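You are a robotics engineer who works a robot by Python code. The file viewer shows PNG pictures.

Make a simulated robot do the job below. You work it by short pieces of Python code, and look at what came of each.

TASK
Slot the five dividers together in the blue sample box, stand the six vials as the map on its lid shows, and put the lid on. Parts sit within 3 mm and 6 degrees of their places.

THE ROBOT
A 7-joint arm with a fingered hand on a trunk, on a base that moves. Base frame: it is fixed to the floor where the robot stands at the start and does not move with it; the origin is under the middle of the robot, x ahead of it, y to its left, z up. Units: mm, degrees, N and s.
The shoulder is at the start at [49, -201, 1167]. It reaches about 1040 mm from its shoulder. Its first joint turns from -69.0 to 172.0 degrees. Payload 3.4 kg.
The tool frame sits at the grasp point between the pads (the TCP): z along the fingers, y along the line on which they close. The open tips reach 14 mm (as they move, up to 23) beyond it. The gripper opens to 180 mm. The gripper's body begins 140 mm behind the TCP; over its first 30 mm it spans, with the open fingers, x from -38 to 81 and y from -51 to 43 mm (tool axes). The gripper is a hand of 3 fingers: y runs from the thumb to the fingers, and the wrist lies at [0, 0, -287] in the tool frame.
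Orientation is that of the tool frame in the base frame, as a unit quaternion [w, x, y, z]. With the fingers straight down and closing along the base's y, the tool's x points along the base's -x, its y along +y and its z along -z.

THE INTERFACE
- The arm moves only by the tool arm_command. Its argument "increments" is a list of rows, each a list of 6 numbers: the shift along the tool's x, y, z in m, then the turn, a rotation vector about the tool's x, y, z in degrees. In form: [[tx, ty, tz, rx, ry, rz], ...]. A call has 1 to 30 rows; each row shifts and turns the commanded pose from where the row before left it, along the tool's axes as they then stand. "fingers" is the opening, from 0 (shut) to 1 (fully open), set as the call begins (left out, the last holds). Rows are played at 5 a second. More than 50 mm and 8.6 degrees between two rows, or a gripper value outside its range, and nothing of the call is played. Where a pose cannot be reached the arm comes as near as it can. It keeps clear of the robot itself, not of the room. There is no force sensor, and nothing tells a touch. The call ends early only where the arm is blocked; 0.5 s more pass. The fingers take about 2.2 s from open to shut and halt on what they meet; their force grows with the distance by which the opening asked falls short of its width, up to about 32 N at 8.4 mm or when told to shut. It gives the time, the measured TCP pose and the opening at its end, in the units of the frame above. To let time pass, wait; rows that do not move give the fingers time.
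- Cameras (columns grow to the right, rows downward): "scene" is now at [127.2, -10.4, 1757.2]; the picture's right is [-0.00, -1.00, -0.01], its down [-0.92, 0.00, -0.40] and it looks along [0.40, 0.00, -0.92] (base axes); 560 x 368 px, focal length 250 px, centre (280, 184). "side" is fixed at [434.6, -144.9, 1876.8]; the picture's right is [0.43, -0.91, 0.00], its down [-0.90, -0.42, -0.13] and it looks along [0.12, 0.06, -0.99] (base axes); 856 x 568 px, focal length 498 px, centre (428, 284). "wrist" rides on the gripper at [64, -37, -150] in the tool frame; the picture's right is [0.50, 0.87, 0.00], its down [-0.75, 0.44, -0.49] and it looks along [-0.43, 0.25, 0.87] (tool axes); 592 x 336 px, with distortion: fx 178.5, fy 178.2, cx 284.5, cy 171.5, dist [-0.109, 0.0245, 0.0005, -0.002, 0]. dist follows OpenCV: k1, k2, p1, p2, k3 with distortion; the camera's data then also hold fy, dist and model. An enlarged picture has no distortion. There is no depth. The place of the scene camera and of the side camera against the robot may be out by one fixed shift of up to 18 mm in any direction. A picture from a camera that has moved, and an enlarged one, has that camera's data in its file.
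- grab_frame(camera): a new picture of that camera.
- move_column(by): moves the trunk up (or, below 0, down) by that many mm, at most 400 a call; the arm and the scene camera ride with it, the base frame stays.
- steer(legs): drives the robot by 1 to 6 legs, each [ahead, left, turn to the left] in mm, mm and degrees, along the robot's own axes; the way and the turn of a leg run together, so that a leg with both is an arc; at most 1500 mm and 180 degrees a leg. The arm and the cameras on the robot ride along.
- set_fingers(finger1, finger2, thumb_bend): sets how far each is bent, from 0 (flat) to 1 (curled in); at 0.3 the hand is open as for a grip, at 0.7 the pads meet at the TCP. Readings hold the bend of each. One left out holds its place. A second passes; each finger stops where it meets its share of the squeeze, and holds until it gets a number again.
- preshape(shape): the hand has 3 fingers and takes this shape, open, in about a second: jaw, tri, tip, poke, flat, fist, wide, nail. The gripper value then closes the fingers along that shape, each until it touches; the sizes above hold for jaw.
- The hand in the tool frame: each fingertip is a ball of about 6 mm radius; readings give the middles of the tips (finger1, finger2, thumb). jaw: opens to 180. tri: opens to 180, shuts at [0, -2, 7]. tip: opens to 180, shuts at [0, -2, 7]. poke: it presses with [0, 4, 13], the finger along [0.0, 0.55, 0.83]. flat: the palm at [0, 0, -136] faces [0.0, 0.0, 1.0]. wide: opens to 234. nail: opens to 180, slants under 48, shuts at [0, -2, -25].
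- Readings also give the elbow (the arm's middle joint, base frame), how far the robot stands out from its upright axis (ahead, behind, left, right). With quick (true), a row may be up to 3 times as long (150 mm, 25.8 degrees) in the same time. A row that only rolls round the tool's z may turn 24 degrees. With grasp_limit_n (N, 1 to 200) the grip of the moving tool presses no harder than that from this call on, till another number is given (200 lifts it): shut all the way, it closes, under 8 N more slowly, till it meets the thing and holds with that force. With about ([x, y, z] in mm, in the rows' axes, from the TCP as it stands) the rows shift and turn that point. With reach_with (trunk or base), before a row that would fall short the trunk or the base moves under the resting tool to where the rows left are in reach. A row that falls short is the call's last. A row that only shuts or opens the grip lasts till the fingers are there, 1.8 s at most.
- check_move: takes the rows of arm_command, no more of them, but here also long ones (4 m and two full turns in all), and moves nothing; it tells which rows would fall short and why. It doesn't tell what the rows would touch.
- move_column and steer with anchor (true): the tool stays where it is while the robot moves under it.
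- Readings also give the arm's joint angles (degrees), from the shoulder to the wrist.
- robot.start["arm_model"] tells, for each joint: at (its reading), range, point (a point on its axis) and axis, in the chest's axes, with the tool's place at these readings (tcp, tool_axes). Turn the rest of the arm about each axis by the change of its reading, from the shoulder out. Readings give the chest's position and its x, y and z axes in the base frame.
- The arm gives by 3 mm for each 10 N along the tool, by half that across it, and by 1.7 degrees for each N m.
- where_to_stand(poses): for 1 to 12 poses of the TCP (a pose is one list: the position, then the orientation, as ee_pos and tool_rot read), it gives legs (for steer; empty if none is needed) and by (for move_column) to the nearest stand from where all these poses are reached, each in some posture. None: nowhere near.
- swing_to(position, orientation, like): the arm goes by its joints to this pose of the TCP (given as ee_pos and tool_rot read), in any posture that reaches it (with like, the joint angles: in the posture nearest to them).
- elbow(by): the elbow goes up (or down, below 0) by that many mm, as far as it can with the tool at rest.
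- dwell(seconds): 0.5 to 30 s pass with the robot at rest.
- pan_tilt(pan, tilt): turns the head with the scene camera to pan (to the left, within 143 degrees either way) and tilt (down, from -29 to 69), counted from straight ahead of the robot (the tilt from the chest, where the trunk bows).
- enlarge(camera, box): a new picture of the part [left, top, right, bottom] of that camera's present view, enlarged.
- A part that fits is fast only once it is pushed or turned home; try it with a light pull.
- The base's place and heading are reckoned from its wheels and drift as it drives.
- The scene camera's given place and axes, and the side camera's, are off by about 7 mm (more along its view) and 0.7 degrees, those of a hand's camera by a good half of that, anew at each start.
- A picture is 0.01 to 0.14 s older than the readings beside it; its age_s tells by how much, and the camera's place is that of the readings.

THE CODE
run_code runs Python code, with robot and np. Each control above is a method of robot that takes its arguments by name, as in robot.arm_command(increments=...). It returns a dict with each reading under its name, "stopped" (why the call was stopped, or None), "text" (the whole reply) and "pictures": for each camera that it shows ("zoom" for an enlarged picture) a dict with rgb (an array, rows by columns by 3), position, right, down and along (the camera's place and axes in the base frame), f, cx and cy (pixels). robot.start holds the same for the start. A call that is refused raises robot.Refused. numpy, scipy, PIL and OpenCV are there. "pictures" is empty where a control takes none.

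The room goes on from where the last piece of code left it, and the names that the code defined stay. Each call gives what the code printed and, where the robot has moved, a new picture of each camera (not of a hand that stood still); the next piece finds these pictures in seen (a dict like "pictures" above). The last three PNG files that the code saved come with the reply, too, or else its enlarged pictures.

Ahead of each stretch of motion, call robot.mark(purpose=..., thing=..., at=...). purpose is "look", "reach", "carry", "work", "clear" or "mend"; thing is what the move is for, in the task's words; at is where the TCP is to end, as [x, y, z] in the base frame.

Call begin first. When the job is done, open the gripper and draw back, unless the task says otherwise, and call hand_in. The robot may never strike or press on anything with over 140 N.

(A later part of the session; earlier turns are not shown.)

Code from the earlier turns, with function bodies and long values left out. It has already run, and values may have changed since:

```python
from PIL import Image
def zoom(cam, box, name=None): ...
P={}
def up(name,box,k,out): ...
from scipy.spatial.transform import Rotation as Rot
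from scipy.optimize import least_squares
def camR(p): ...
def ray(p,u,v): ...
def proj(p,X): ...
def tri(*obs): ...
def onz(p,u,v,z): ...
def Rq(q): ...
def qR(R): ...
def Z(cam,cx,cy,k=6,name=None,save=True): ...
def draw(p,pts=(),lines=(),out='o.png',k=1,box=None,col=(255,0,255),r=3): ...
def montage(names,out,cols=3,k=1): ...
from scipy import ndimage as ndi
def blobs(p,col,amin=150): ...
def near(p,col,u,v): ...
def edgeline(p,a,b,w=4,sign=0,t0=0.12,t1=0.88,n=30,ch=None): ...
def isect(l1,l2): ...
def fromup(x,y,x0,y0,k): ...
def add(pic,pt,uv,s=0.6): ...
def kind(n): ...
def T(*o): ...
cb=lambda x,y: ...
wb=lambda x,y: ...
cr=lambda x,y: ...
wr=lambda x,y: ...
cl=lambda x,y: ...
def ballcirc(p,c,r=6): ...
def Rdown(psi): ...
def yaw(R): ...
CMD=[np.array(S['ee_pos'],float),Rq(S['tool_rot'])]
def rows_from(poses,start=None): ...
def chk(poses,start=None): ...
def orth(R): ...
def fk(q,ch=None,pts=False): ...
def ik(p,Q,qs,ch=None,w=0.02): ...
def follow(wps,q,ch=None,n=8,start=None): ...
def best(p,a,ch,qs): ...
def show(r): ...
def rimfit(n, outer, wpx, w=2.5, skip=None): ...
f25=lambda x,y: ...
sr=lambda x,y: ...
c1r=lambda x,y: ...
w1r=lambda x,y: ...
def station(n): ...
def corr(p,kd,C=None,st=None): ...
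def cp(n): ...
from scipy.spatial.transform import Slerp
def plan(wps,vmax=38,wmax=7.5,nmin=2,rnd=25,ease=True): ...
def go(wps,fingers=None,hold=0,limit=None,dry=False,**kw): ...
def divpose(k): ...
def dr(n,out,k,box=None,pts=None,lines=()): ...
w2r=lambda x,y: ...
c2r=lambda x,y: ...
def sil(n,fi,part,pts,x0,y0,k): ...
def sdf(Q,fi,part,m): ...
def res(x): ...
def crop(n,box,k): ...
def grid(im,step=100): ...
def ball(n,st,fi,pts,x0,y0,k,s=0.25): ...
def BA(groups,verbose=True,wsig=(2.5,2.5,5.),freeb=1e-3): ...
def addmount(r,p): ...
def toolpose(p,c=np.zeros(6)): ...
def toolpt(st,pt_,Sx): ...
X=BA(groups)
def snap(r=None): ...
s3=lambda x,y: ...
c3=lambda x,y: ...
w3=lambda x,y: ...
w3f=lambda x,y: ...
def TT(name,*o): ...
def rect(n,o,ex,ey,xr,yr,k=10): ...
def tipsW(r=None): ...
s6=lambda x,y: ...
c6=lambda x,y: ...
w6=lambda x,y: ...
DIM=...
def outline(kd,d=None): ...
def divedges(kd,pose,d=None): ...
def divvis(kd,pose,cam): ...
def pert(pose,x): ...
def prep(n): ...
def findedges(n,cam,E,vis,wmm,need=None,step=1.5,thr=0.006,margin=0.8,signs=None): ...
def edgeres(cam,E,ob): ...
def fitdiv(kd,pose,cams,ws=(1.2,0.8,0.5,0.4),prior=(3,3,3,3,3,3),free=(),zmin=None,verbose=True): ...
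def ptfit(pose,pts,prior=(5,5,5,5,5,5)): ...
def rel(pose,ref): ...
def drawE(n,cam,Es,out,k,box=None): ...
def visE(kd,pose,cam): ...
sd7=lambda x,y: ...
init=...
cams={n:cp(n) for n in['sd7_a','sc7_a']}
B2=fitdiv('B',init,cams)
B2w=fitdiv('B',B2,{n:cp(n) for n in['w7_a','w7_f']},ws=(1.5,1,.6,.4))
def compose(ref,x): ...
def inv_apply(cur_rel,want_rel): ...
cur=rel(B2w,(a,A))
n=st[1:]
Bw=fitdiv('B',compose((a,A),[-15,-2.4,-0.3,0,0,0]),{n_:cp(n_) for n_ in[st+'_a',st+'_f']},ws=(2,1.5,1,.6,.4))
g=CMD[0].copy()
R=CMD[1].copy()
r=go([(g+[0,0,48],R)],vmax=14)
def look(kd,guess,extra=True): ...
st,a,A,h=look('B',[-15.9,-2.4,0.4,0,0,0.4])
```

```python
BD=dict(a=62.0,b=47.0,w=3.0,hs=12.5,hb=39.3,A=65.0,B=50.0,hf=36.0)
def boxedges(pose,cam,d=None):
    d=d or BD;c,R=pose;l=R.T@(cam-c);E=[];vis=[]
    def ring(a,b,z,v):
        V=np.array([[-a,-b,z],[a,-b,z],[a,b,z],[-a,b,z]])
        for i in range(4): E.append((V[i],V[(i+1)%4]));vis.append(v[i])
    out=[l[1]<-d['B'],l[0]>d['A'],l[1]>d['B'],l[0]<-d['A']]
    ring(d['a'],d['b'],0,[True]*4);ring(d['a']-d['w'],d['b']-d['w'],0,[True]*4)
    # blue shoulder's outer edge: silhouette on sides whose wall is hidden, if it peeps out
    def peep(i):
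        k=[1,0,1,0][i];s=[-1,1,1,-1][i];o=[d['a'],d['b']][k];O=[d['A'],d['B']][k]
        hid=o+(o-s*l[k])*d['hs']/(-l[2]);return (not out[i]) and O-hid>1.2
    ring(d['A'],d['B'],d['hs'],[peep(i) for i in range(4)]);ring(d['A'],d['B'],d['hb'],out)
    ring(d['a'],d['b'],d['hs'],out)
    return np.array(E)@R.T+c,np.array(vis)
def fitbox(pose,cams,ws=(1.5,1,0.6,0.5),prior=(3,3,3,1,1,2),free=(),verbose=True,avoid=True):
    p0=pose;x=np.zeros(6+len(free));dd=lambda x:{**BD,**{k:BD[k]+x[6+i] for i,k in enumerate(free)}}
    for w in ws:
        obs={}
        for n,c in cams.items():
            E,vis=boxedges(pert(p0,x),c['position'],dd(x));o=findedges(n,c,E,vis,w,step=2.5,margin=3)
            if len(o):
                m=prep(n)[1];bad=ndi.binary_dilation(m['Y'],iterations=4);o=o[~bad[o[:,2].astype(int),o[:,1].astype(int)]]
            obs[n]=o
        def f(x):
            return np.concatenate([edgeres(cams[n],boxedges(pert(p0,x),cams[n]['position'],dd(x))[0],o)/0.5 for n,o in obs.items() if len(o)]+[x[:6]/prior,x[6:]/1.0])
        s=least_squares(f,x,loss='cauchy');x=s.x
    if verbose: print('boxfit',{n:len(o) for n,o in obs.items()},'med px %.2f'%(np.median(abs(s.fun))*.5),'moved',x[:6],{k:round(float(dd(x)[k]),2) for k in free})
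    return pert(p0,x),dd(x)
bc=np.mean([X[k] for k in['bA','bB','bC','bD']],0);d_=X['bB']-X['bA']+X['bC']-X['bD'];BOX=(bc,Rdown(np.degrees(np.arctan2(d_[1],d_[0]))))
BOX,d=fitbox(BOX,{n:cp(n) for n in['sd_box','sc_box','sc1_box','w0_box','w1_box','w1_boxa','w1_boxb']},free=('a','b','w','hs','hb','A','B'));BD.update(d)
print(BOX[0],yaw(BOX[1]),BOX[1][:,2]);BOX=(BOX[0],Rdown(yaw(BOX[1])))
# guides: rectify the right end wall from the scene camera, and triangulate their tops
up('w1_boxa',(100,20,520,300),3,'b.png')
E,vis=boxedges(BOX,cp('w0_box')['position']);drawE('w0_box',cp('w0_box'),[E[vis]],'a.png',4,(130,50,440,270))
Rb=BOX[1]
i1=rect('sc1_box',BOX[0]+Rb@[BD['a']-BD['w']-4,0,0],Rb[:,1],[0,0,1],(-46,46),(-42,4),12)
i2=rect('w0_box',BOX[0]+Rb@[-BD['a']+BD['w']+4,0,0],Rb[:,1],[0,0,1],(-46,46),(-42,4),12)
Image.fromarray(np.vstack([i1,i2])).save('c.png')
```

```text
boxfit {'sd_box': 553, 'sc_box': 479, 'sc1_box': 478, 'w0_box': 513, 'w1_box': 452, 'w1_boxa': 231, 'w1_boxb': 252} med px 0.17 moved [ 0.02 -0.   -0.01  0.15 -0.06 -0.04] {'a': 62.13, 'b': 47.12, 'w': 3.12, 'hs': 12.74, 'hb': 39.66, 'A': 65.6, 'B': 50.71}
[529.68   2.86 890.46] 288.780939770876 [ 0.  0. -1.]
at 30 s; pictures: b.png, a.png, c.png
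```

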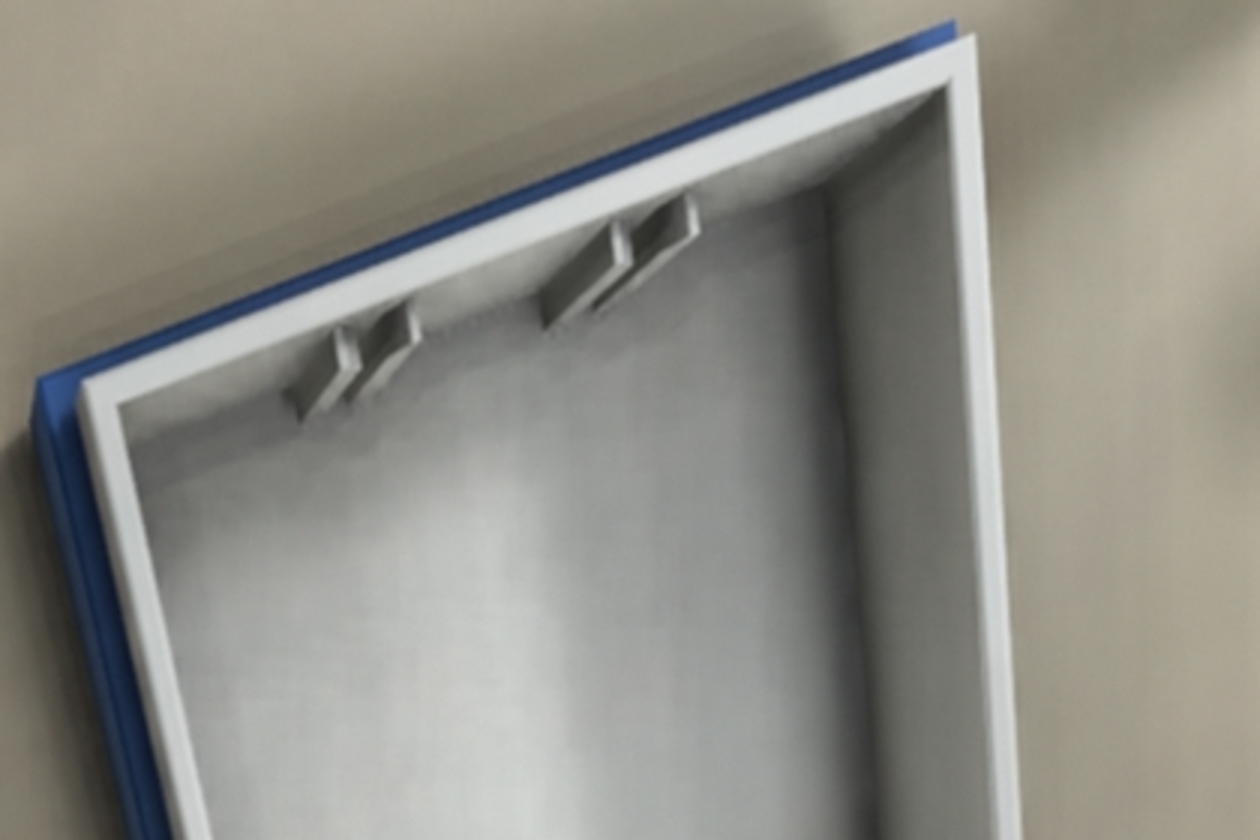

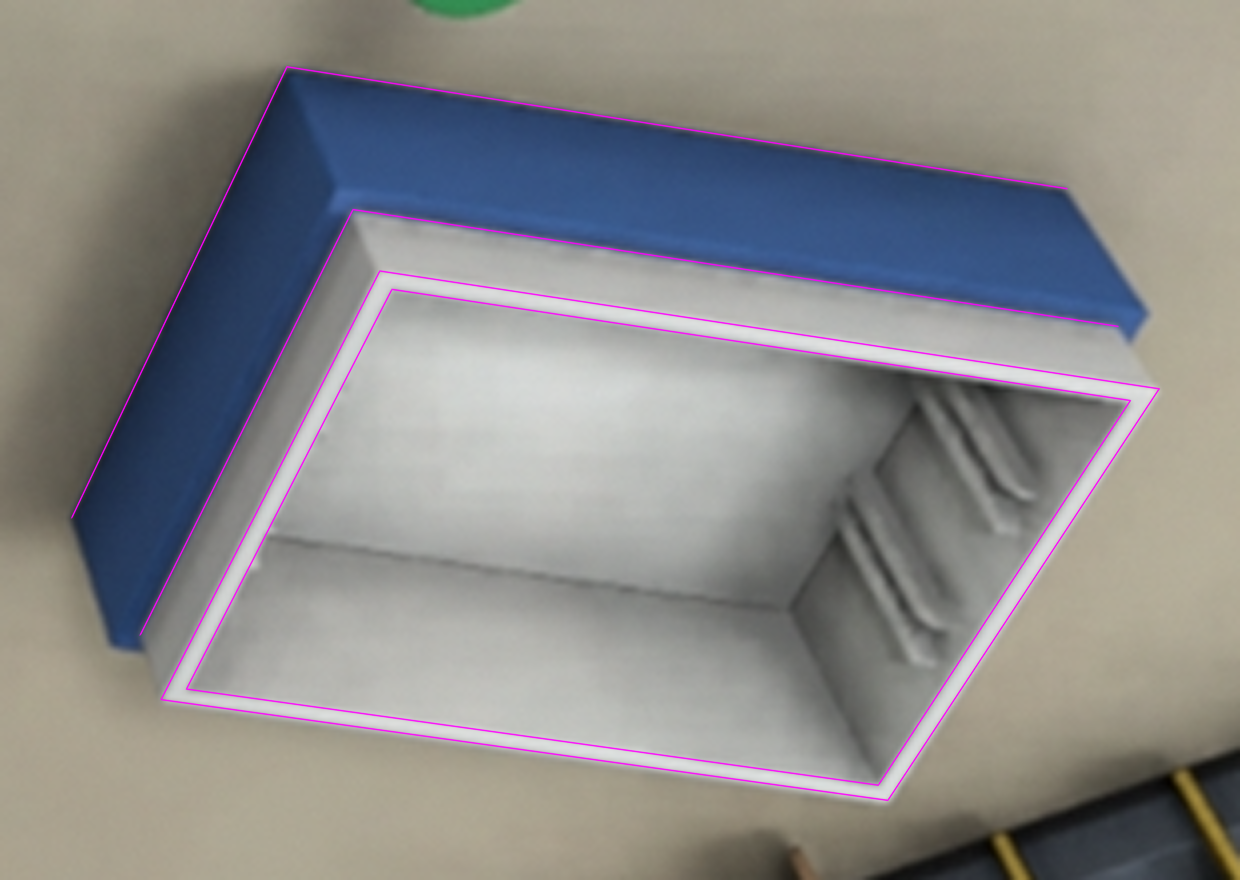

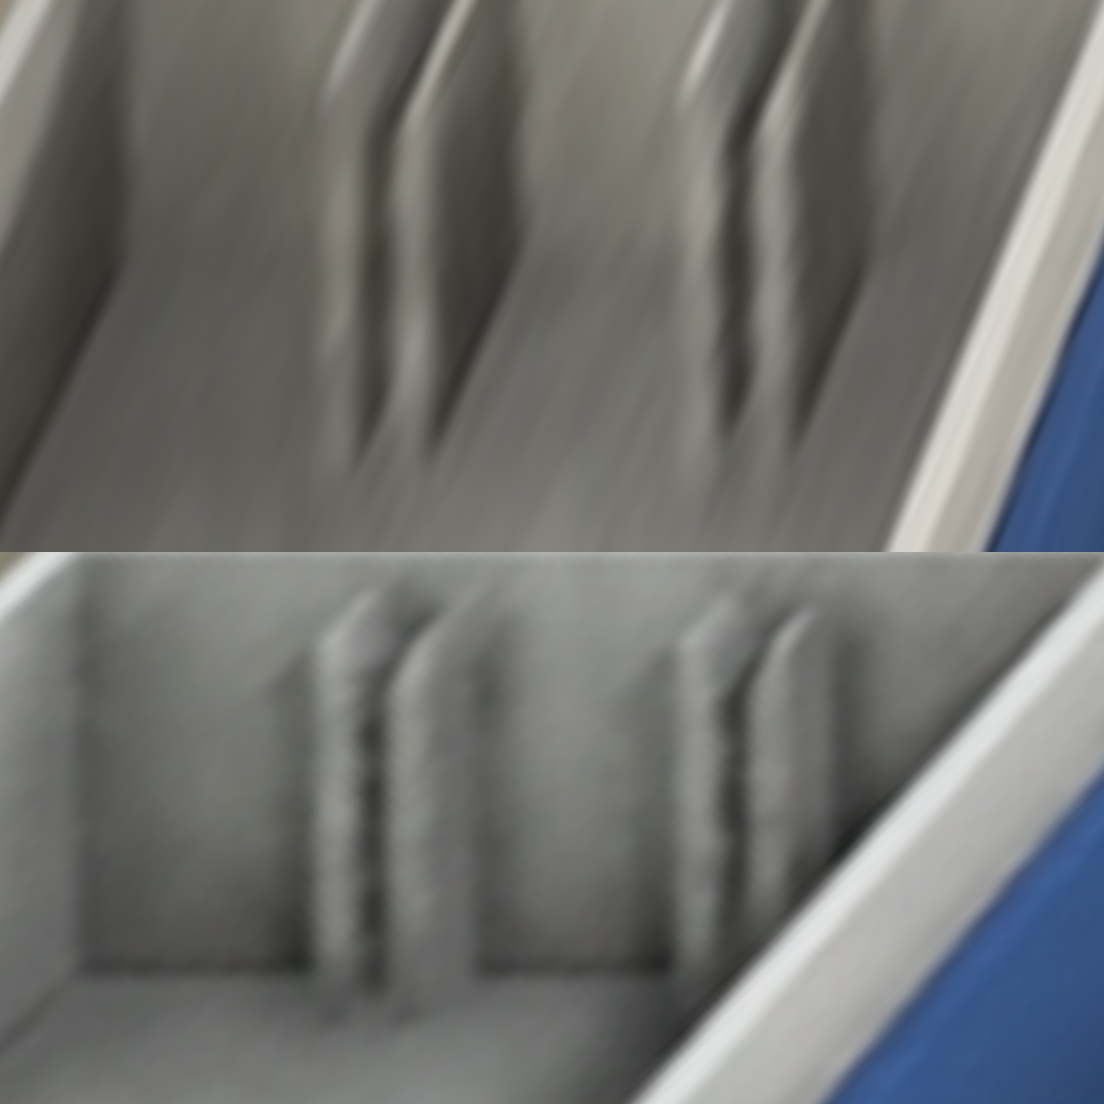

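```python
def toolfor(obj,h):
    R=obj[1]@Rot.from_rotvec(np.radians(h[3:])).as_matrix().T;return obj[0]-R@np.array(h[:3]),R
tgt=compose(BOX,[0,15,-40,0,0,0]);g,R=toolfor(tgt,h);print(g,yaw(R),R[:,2])
mid=(CMD[0]+g)/2;mid[2]=958
sl=Slerp([0,1],Rot.from_matrix([CMD[1],R]))
robot.mark(purpose='carry',thing='first brown divider',at=(g-[0,0,44]).tolist())
r=go([(CMD[0]+[-10,-10,18],sl(.1).as_matrix()),(mid,sl(.55).as_matrix()),(g+[0,0,10],R),(g,R)],vmax=28,wmax=7.5,rnd=14,hold=1)
def lookbox(kd,guess,boxguess=None):
    st,a,A,h=look(kd,guess);n=st[1:]
    bg=boxguess or BOX;uv=proj(cp(st+'_full'),bg[0])[0]
    Z('wrist',uv[0],uv[1],2.0,st+'_b',False)
    Z('scene',283,175,6,'sc'+n+'_b',False)
    bw,_=fitbox(bg,{st+'_b':cp(st+'_b')},ws=(3,2,1.2,.8,.6),prior=(3,3,3,.3,.3,1))
    D=compose((a,A),h);print('divider in box (wrist)',rel(D,bw))
    c=cp(st+'_b');E,vis=boxedges(bw,c['position']);drawE(st+'_b',c,[E[vis],visE(kd,D,c)],'a.png',3,(60,0,532,336))
    c=cp('sc'+n+'_b');bs,_=fitbox(bg,{'sc'+n+'_b':c},prior=(3,3,.1,.1,.1,1));Ds=compose(bs,rel(D,bw));E,vis=boxedges(bs,c['position']);drawE('sc'+n+'_b',c,[E[vis],visE(kd,Ds,c)],'b.png',4,(130,20,430,310))
    return st,(a,A),h,bw,D
st,TP,h,bw,D=lookbox('B',h)
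```

```text
[520.14 -18.96 930.86] 289.51472772502757 [-0.08  0.16 -0.98]
t 32.2 stopped None pos [518.4, -19.3, 930.7] yaw 289.25 z-axis tilt deg [-4.47  8.9 ] grip 1.5 tips [[2.9, 3.9, 7.7], [-3.4, 4.0, 7.0], [0.0, -5.8, 6.4]] q [105.8, 32.8, -99.0, 92.9, -73.0, 81.1, 38.8]
   err [-1.74 -0.34 -0.16] [-0.03  0.09 -0.24] chest [32.5, -4.3, 1170.0] [0.3, -3.5, -0.2]
w10 cam-based tool [520.22 -20.58 932.12] yaw 289.27 tilt [-4.55  8.95] minus cmd [ 0.08 -1.62  1.26] -0.25
fit {'w10_a': 220, 'w10_f': 92} med px 0.31 moved [-0.1  -0.04  0.06  0.09  0.12  0.18] {}
in hand [-17.33  -1.39   3.47   1.36  10.04   1.01]
boxfit {'w10_b': 346} med px 0.12 moved [ 1.49 -1.5  -0.33 -0.08  0.1   0.05] {}
divider in box (wrist) [  0.05  16.91 -40.86   0.03  -0.05   0.35]
boxfit {'sc10_b': 444} med px 0.16 moved [ 0.03 -0.11  0.07  0.23 -0.02 -0.07] {}
at 32 s; pictures: scene, wrist, side, a.png, b.png
```

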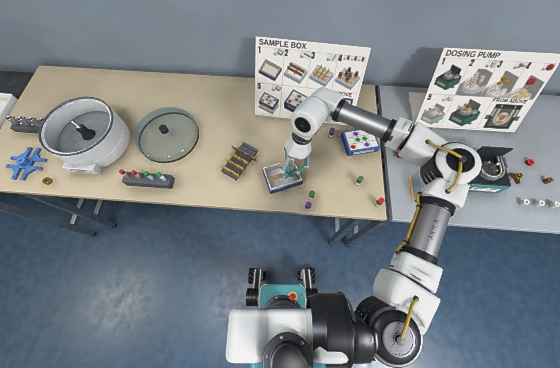

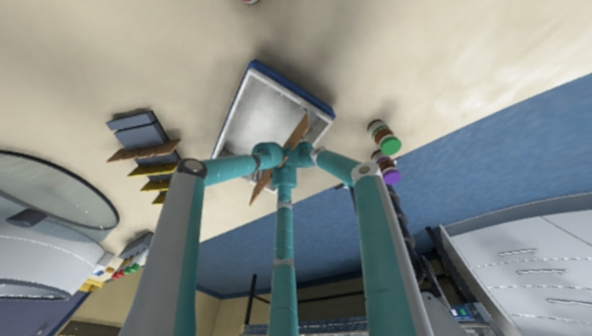

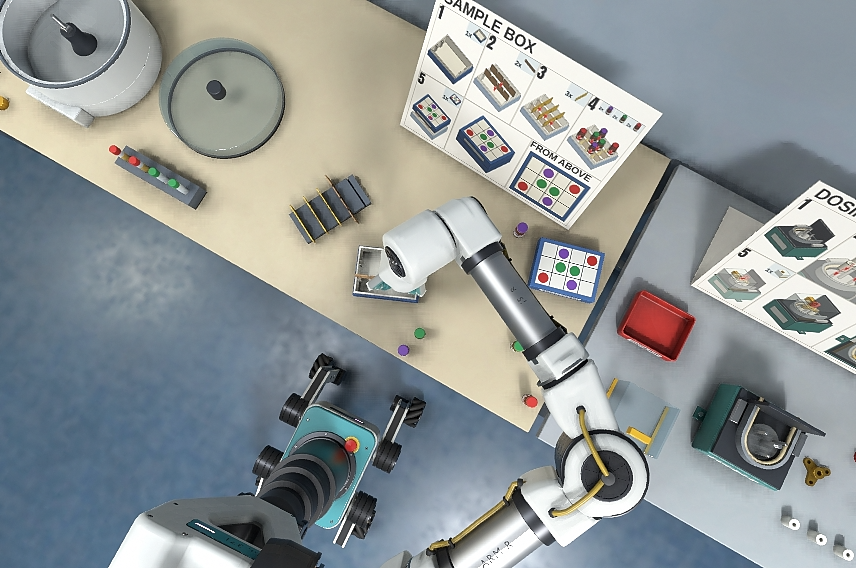

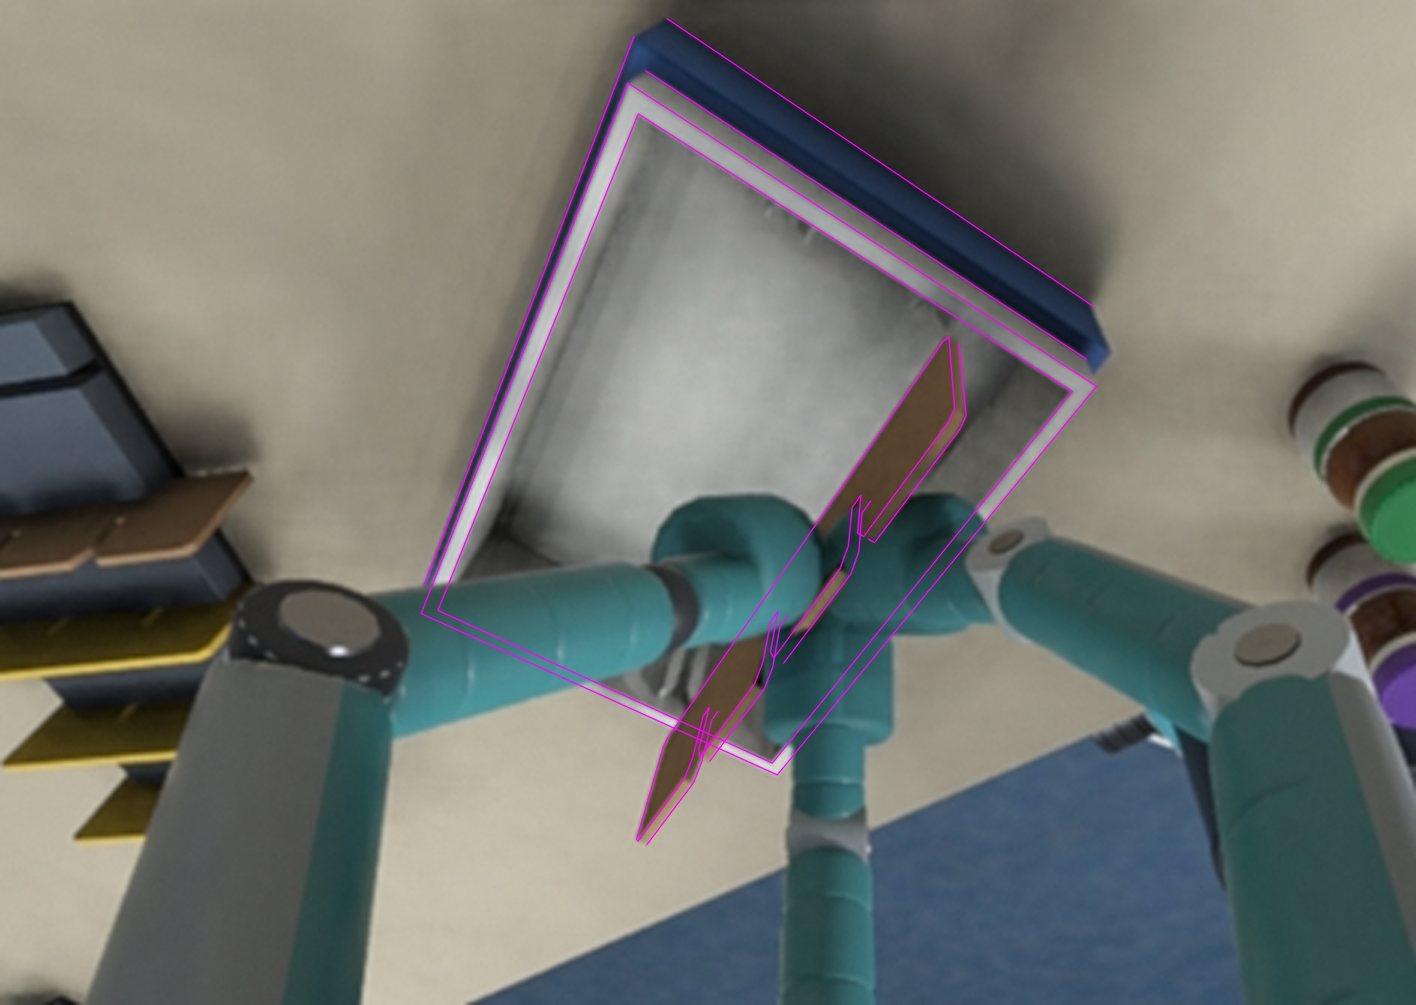

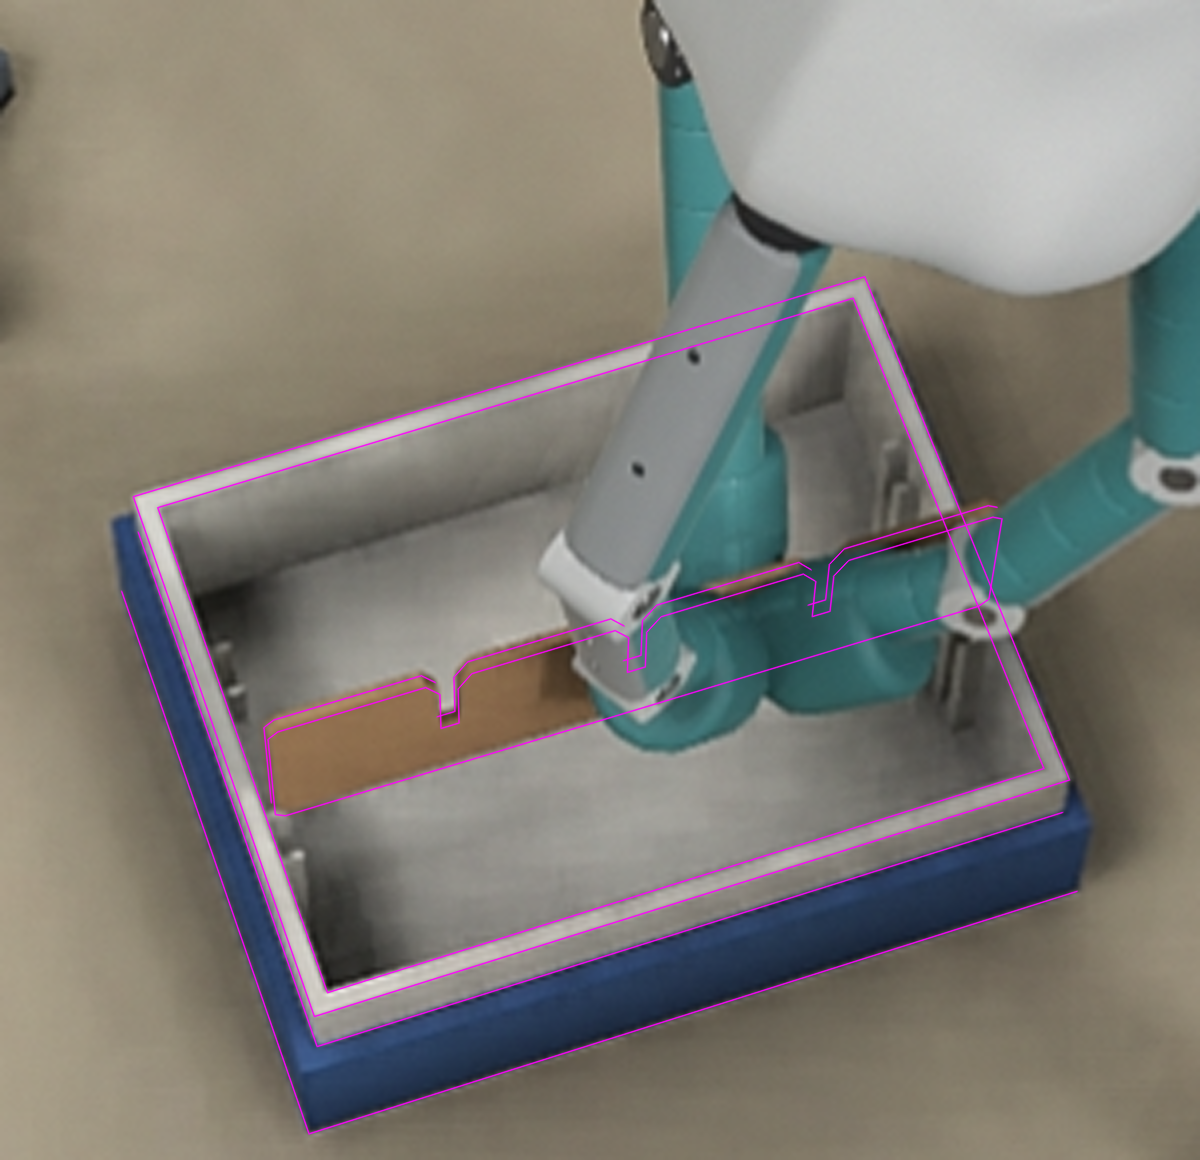

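```python
def cmdfor(want,TP,h,bw):
    """command pose that puts the held thing at 'want' (box frame), from the present measured state"""
    g,R=toolfor(compose(bw,want),h)
    return CMD[0]+(g-TP[0]),R@TP[1].T@CMD[1]
w1=cmdfor([0,15,-36,0,0,0],TP,h,bw);w2=cmdfor([0,15,-17,0,0,0],TP,h,bw)
r=go([w1,w2],vmax=6,rnd=2,hold=1)
st,TP,h,bw,D=lookbox('B',h)
```

```text
t 33.8 stopped None pos [521.6, -18.5, 906.0] yaw 289.84 z-axis tilt deg [-4.44  8.97] grip 1.5 tips [[2.9, 3.9, 7.7], [-3.4, 4.0, 7.0], [0.0, -5.8, 6.4]] q [103.8, 32.6, -99.8, 92.9, -74.9, 79.1, 38.3]
   err [-0.42 -0.18 -1.01] [ 0.14 -0.03 -0.03] chest [32.4, -4.1, 1170.0] [0.3, -3.5, -0.2]
w11 cam-based tool [519.77 -19.43 907.26] yaw 289.89 tilt [-4.41  8.92] minus cmd [-2.25 -1.11  0.25] 0.03
fit {'w11_a': 192, 'w11_f': 94} med px 0.31 moved [-0.33  0.15  0.49  0.1  -0.35  0.09] {}
in hand [-17.57  -1.26   4.01   1.47   9.69   1.09]
boxfit {'w11_b': 345} med px 0.13 moved [ 1.06  0.61 -0.34 -0.05  0.12  0.05] {}
divider in box (wrist) [ -1.12  15.14 -15.5    0.33  -0.36  -0.14]
boxfit {'sc11_b': 442} med px 0.15 moved [-0.26 -0.37  0.57  0.26 -0.04 -0.01] {}
at 34 s; pictures: scene, wrist, side, a.png, b.png
```

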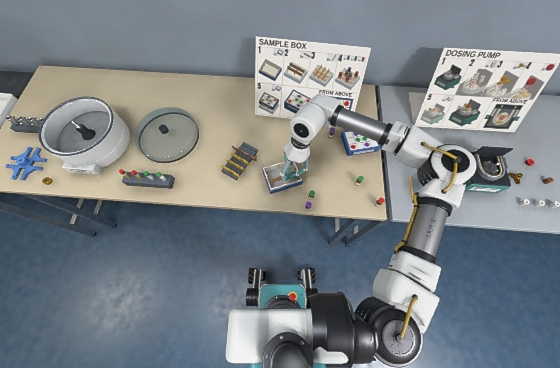

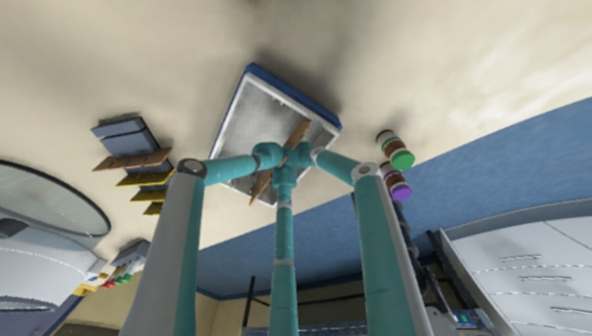

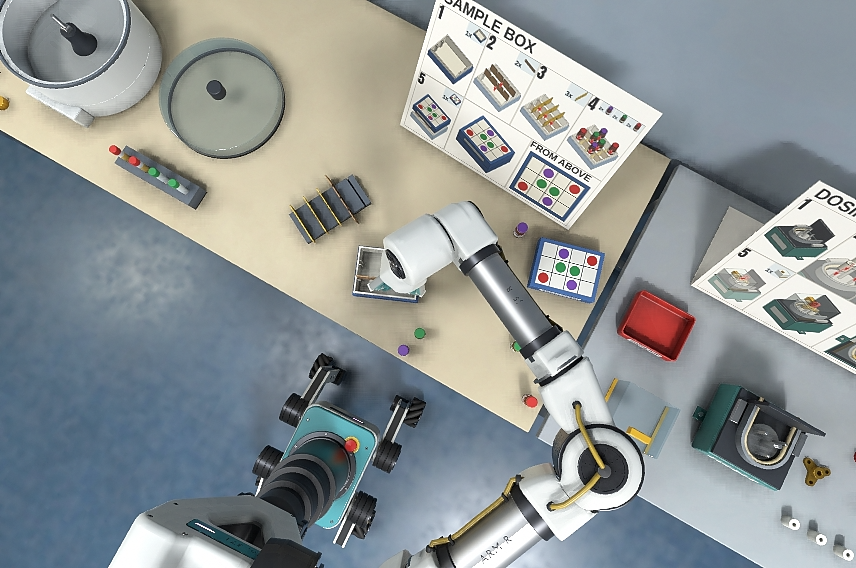

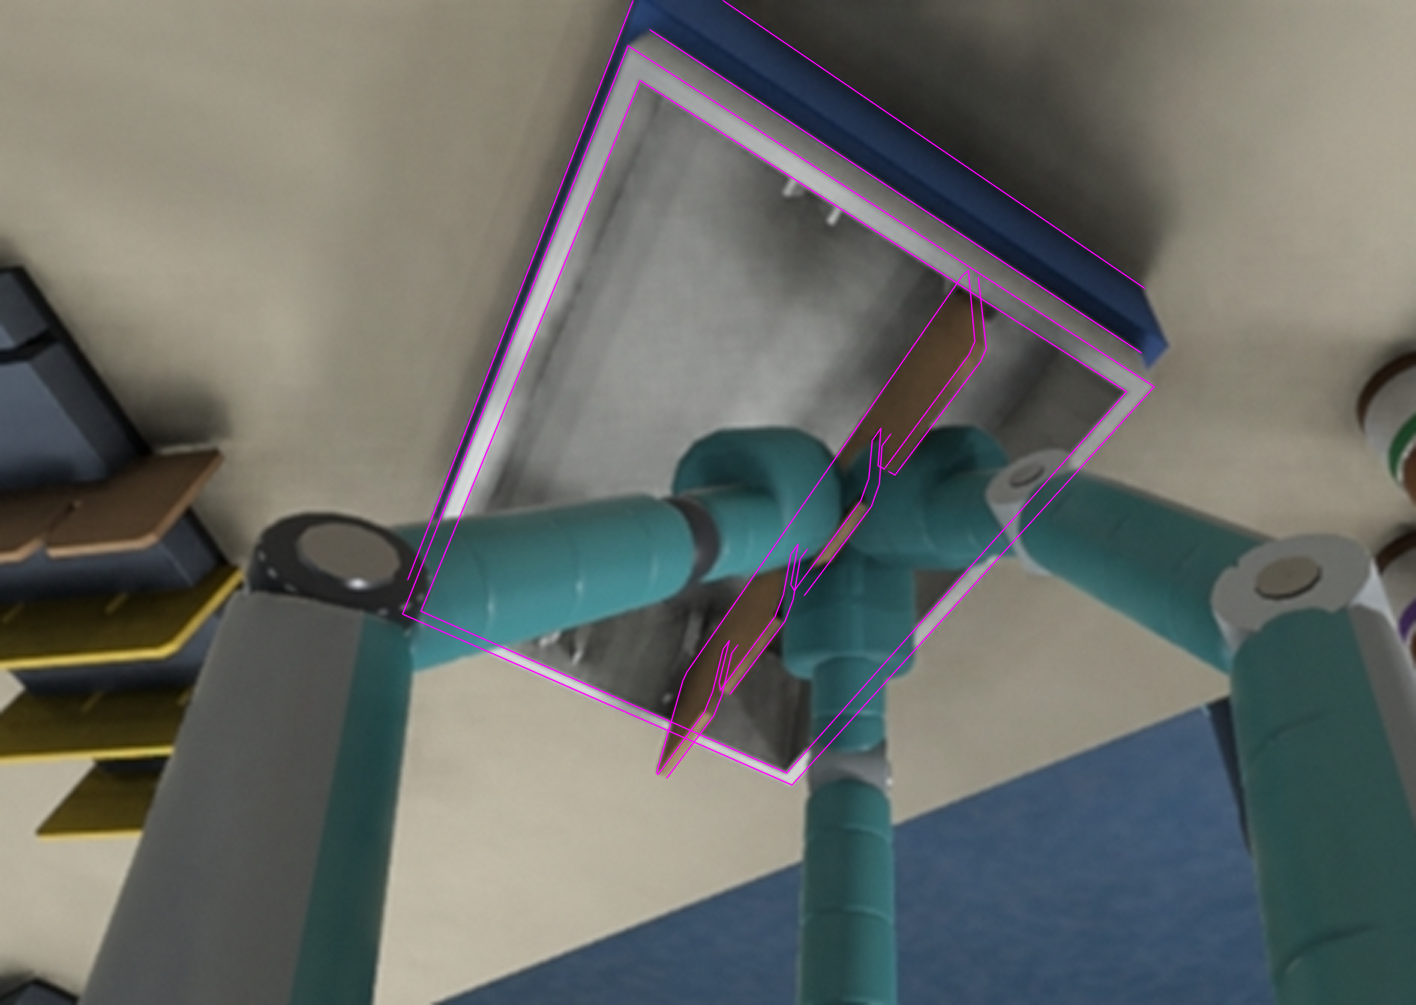

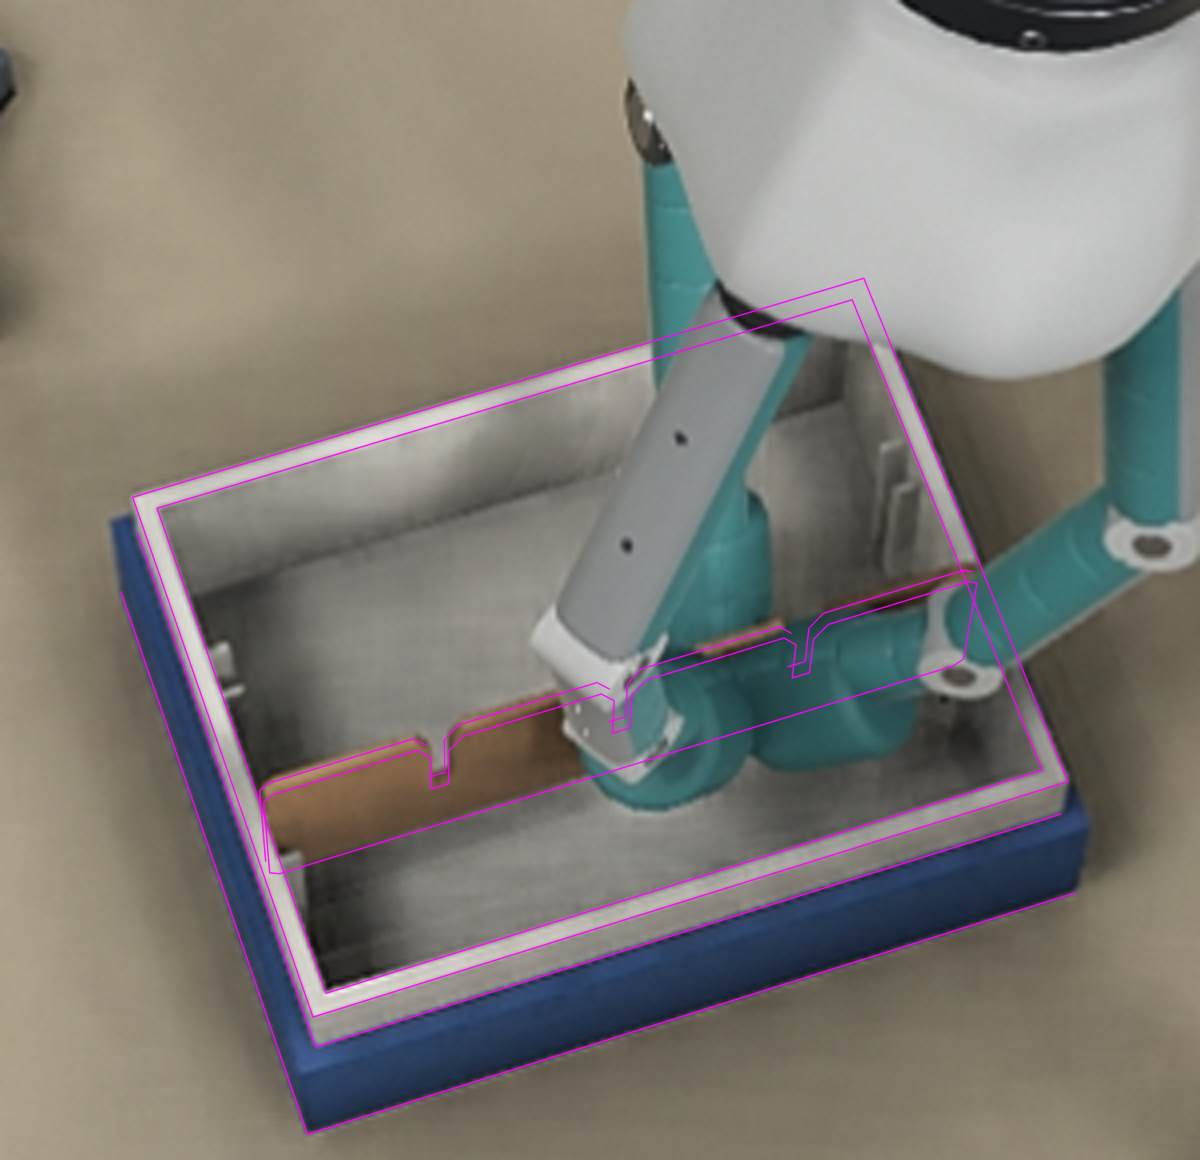

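```python
w2=cmdfor([-0.6,15,6.3,0,0,0],TP,h,bw)
robot.mark(purpose='work',thing='first brown divider',at=w2[0].tolist())
r=go([w2],vmax=6,hold=2)
st,TP,h,bw,D=lookbox('B',h)
```

```text
t 35.5 stopped None pos [521.2, -18.3, 885.2] yaw 289.84 z-axis tilt deg [-4.36  8.5 ] grip 1.5 tips [[2.9, 3.9, 7.7], [-3.4, 4.0, 7.0], [0.0, -5.8, 6.4]] q [102.3, 32.2, -100.6, 92.6, -76.4, 77.9, 38.3]
   err [-1.07  0.52 -0.13] [ 0.11 -0.31  0.12] chest [32.5, -4.1, 1170.0] [0.3, -3.5, -0.2]
w12 cam-based tool [521.64 -19.63 885.68] yaw 289.78 tilt [-4.53  8.56] minus cmd [-0.63 -0.8   0.34] 0.11
fit {'w12_a': 155, 'w12_f': 88} med px 0.27 moved [-2.07  0.64  2.    0.41 -0.1  -0.02] {}
in hand [-19.29  -0.71   6.35   1.88   9.59   1.04]
boxfit {'w12_b': 354} med px 0.14 moved [ 1.23 -0.94  0.84 -0.05 -0.04 -0.07] {}
divider in box (wrist) [-2.63 15.57  7.01  0.48  0.01  0.03]
boxfit {'sc12_b': 421} med px 0.13 moved [ 0.16 -1.1   0.73  0.15 -0.05 -0.19] {}
at 36 s; pictures: scene, wrist, side, a.png, b.png
```

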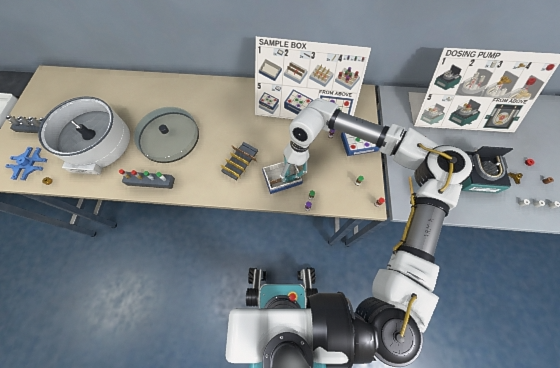

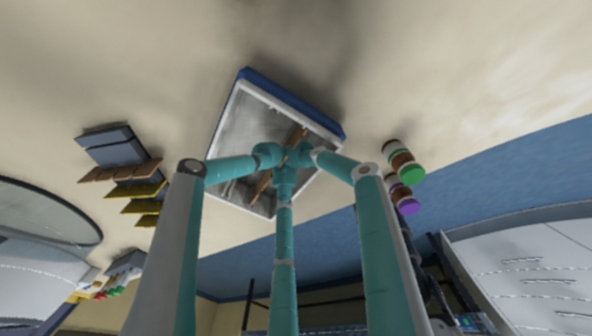

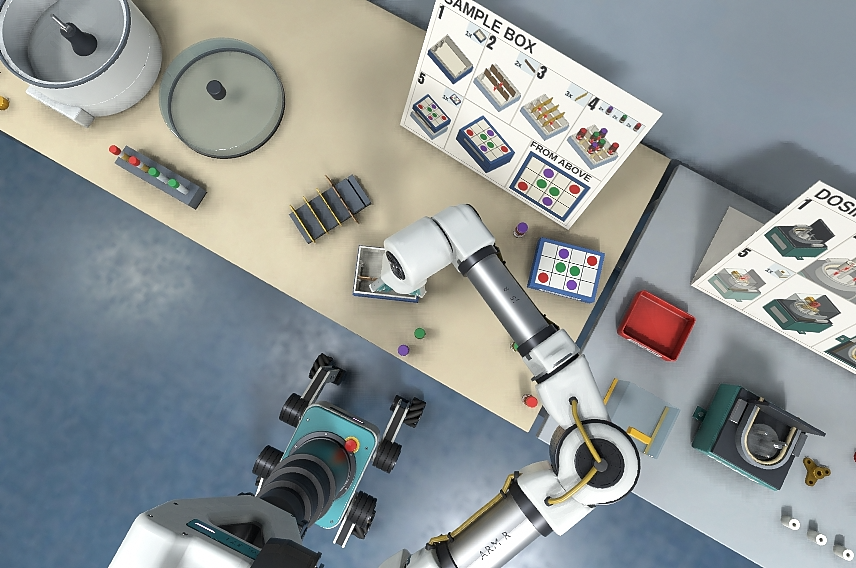

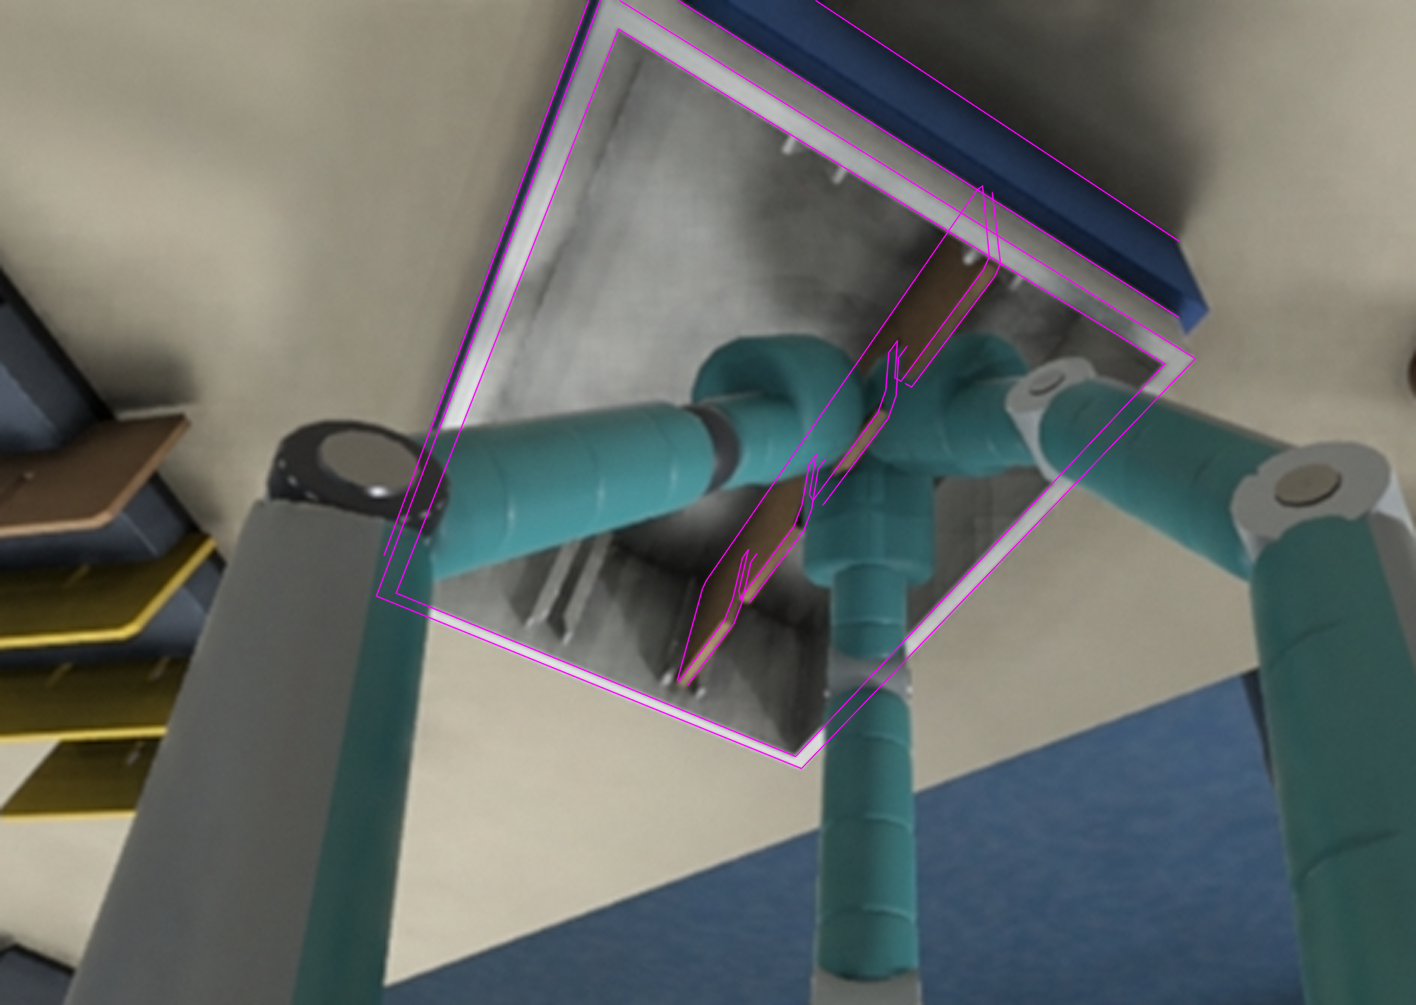

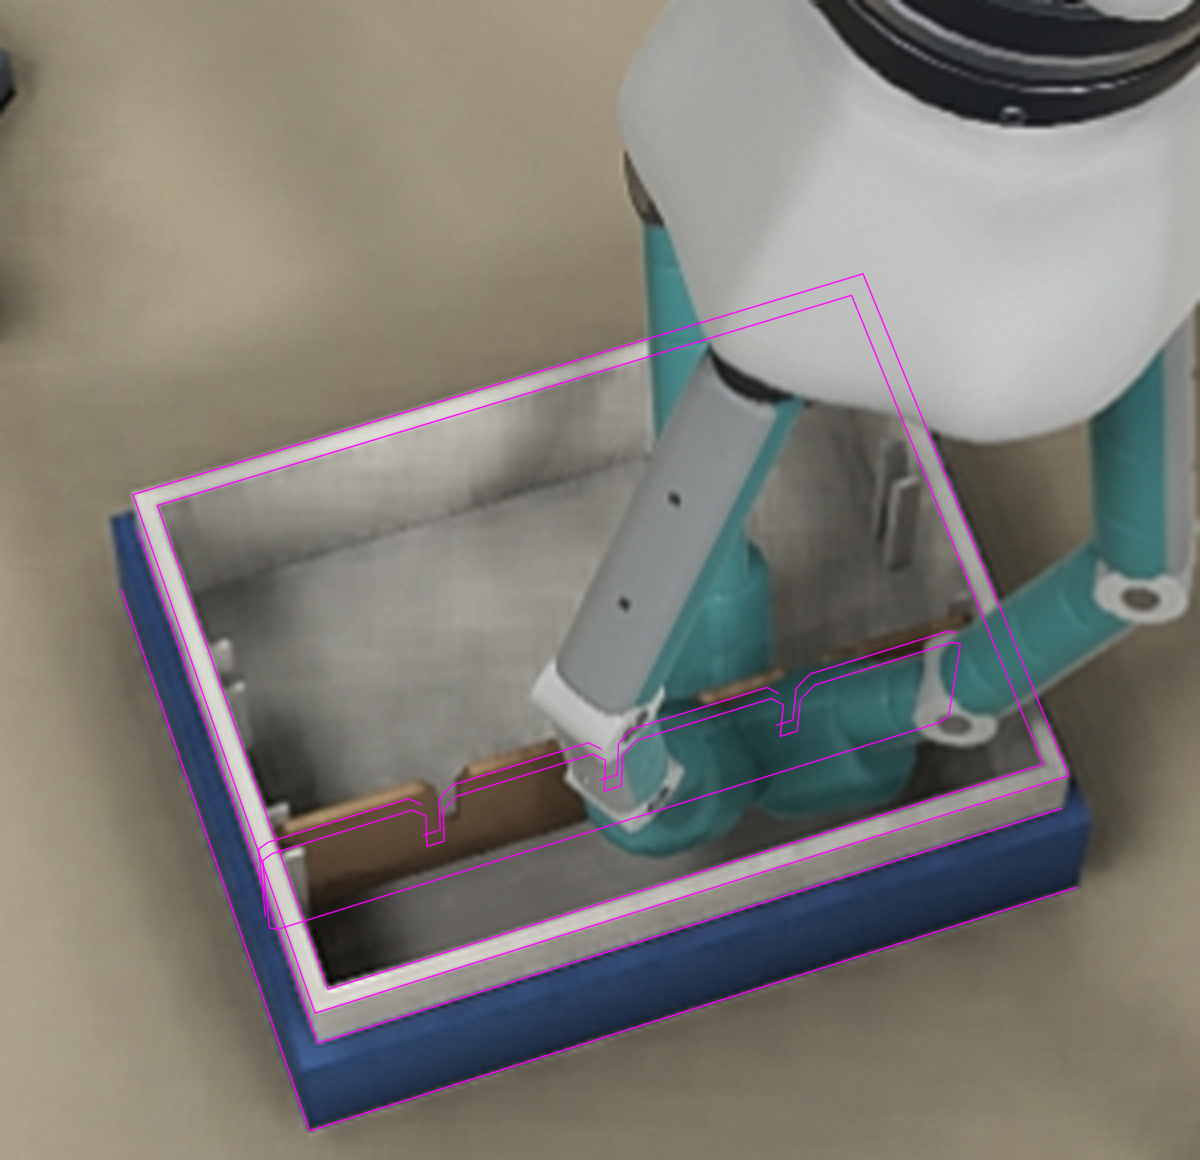

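```python
def inframe(cam,F):
    q=dict(cam);q['position']=F[1].T@(cam['position']-F[0])
    for k in('right','down','along'): q[k]=F[1].T@cam[k]
    return q
I0=(np.zeros(3),np.eye(3))
def boxcams(st,bg=None,side=True):
    """pictures of this station, each camera expressed in the box's frame"""
    global BOX
    n=st[1:];bg=bg or BOX;uv=proj(cp(st+'_full'),bg[0])[0]
    if st+'_b' not in P: Z('wrist',uv[0],uv[1],2.0,st+'_b',False)
    if 'sc'+n+'_b' not in P: Z('scene',283,175,6,'sc'+n+'_b',False)
    bs,_=fitbox(bg,{'sc'+n+'_b':cp('sc'+n+'_b')},ws=(2.5,1.5,1,.6),prior=(3,3,.002,.002,.002,1))
    bw,_=fitbox(bs,{st+'_b':cp(st+'_b')},ws=(3,2,1.2,.8,.6),prior=(3,3,3,.05,.05,1))
    cams={'sc'+n+'_b':inframe(cp('sc'+n+'_b'),bs)}
    for s in('_a','_b','_f'):
        if st+s in P: cams[st+s]=inframe(cp(st+s),bw)
    return cams,bs,bw
def lookbox(kd,guess,st=None,others=()):
    global BOX
    if st is None:
        st,a,A=snap();Z('wrist',283,160,6,st+'_f',False);Z('wrist',285,160,2.4,st+'_a',False)
    a,A=toolpose(P[st+'_full']);n=st[1:]
    cams,bs,bw=boxcams(st);BOX=bs
    D0=compose(I0,rel(compose((a,A),guess),bw))
    Db=fitdiv(kd,D0,{k:v for k,v in cams.items() if k!=st+'_b'},ws=(1.5,1,.7,.5,.4),prior=(1,1,1,2,2,2))
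    D=compose(bw,rel(Db,I0));h=rel(D,(a,A));print('divider in box',rel(Db,I0),'in hand',h)
    c=cams[st+'_b'];E,vis=boxedges(I0,c['position']);drawE(st+'_b',c,[E[vis],visE(kd,Db,c)],'a.png',3,(60,0,532,336))
    c=cams['sc'+n+'_b'];E,vis=boxedges(I0,c['position']);drawE('sc'+n+'_b',c,[E[vis],visE(kd,Db,c)],'b.png',4,(130,20,430,310))
    return st,(a,A),h,bw,D
st,TP,h,bw,D=lookbox('B',[-17.2,-1.3,3.2,1.4,9.7,1.0],st='w12')
Z('side',388,273,6,'sd12_b',False);up('sd12_b',(200,100,660,480),2.5,'c.png')
```

```text
boxfit {'sc12_b': 421} med px 0.14 moved [ 0.06 -0.8   0.    0.   -0.   -0.17] {}
boxfit {'w12_b': 354} med px 0.14 moved [ 1.18 -0.13  0.83 -0.01 -0.02  0.11] {}
fit {'sc12_b': 138, 'w12_a': 160, 'w12_f': 86} med px 0.21 moved [ 0.23 -0.31 -0.53  0.04 -0.05  0.05] {}
divider in box [ 0.17 14.56  3.74  0.01  0.05 -0.  ] in hand [-17.06  -1.59   2.63   1.44   9.65   1.05]
at 36 s; pictures: a.png, b.png, c.png
```

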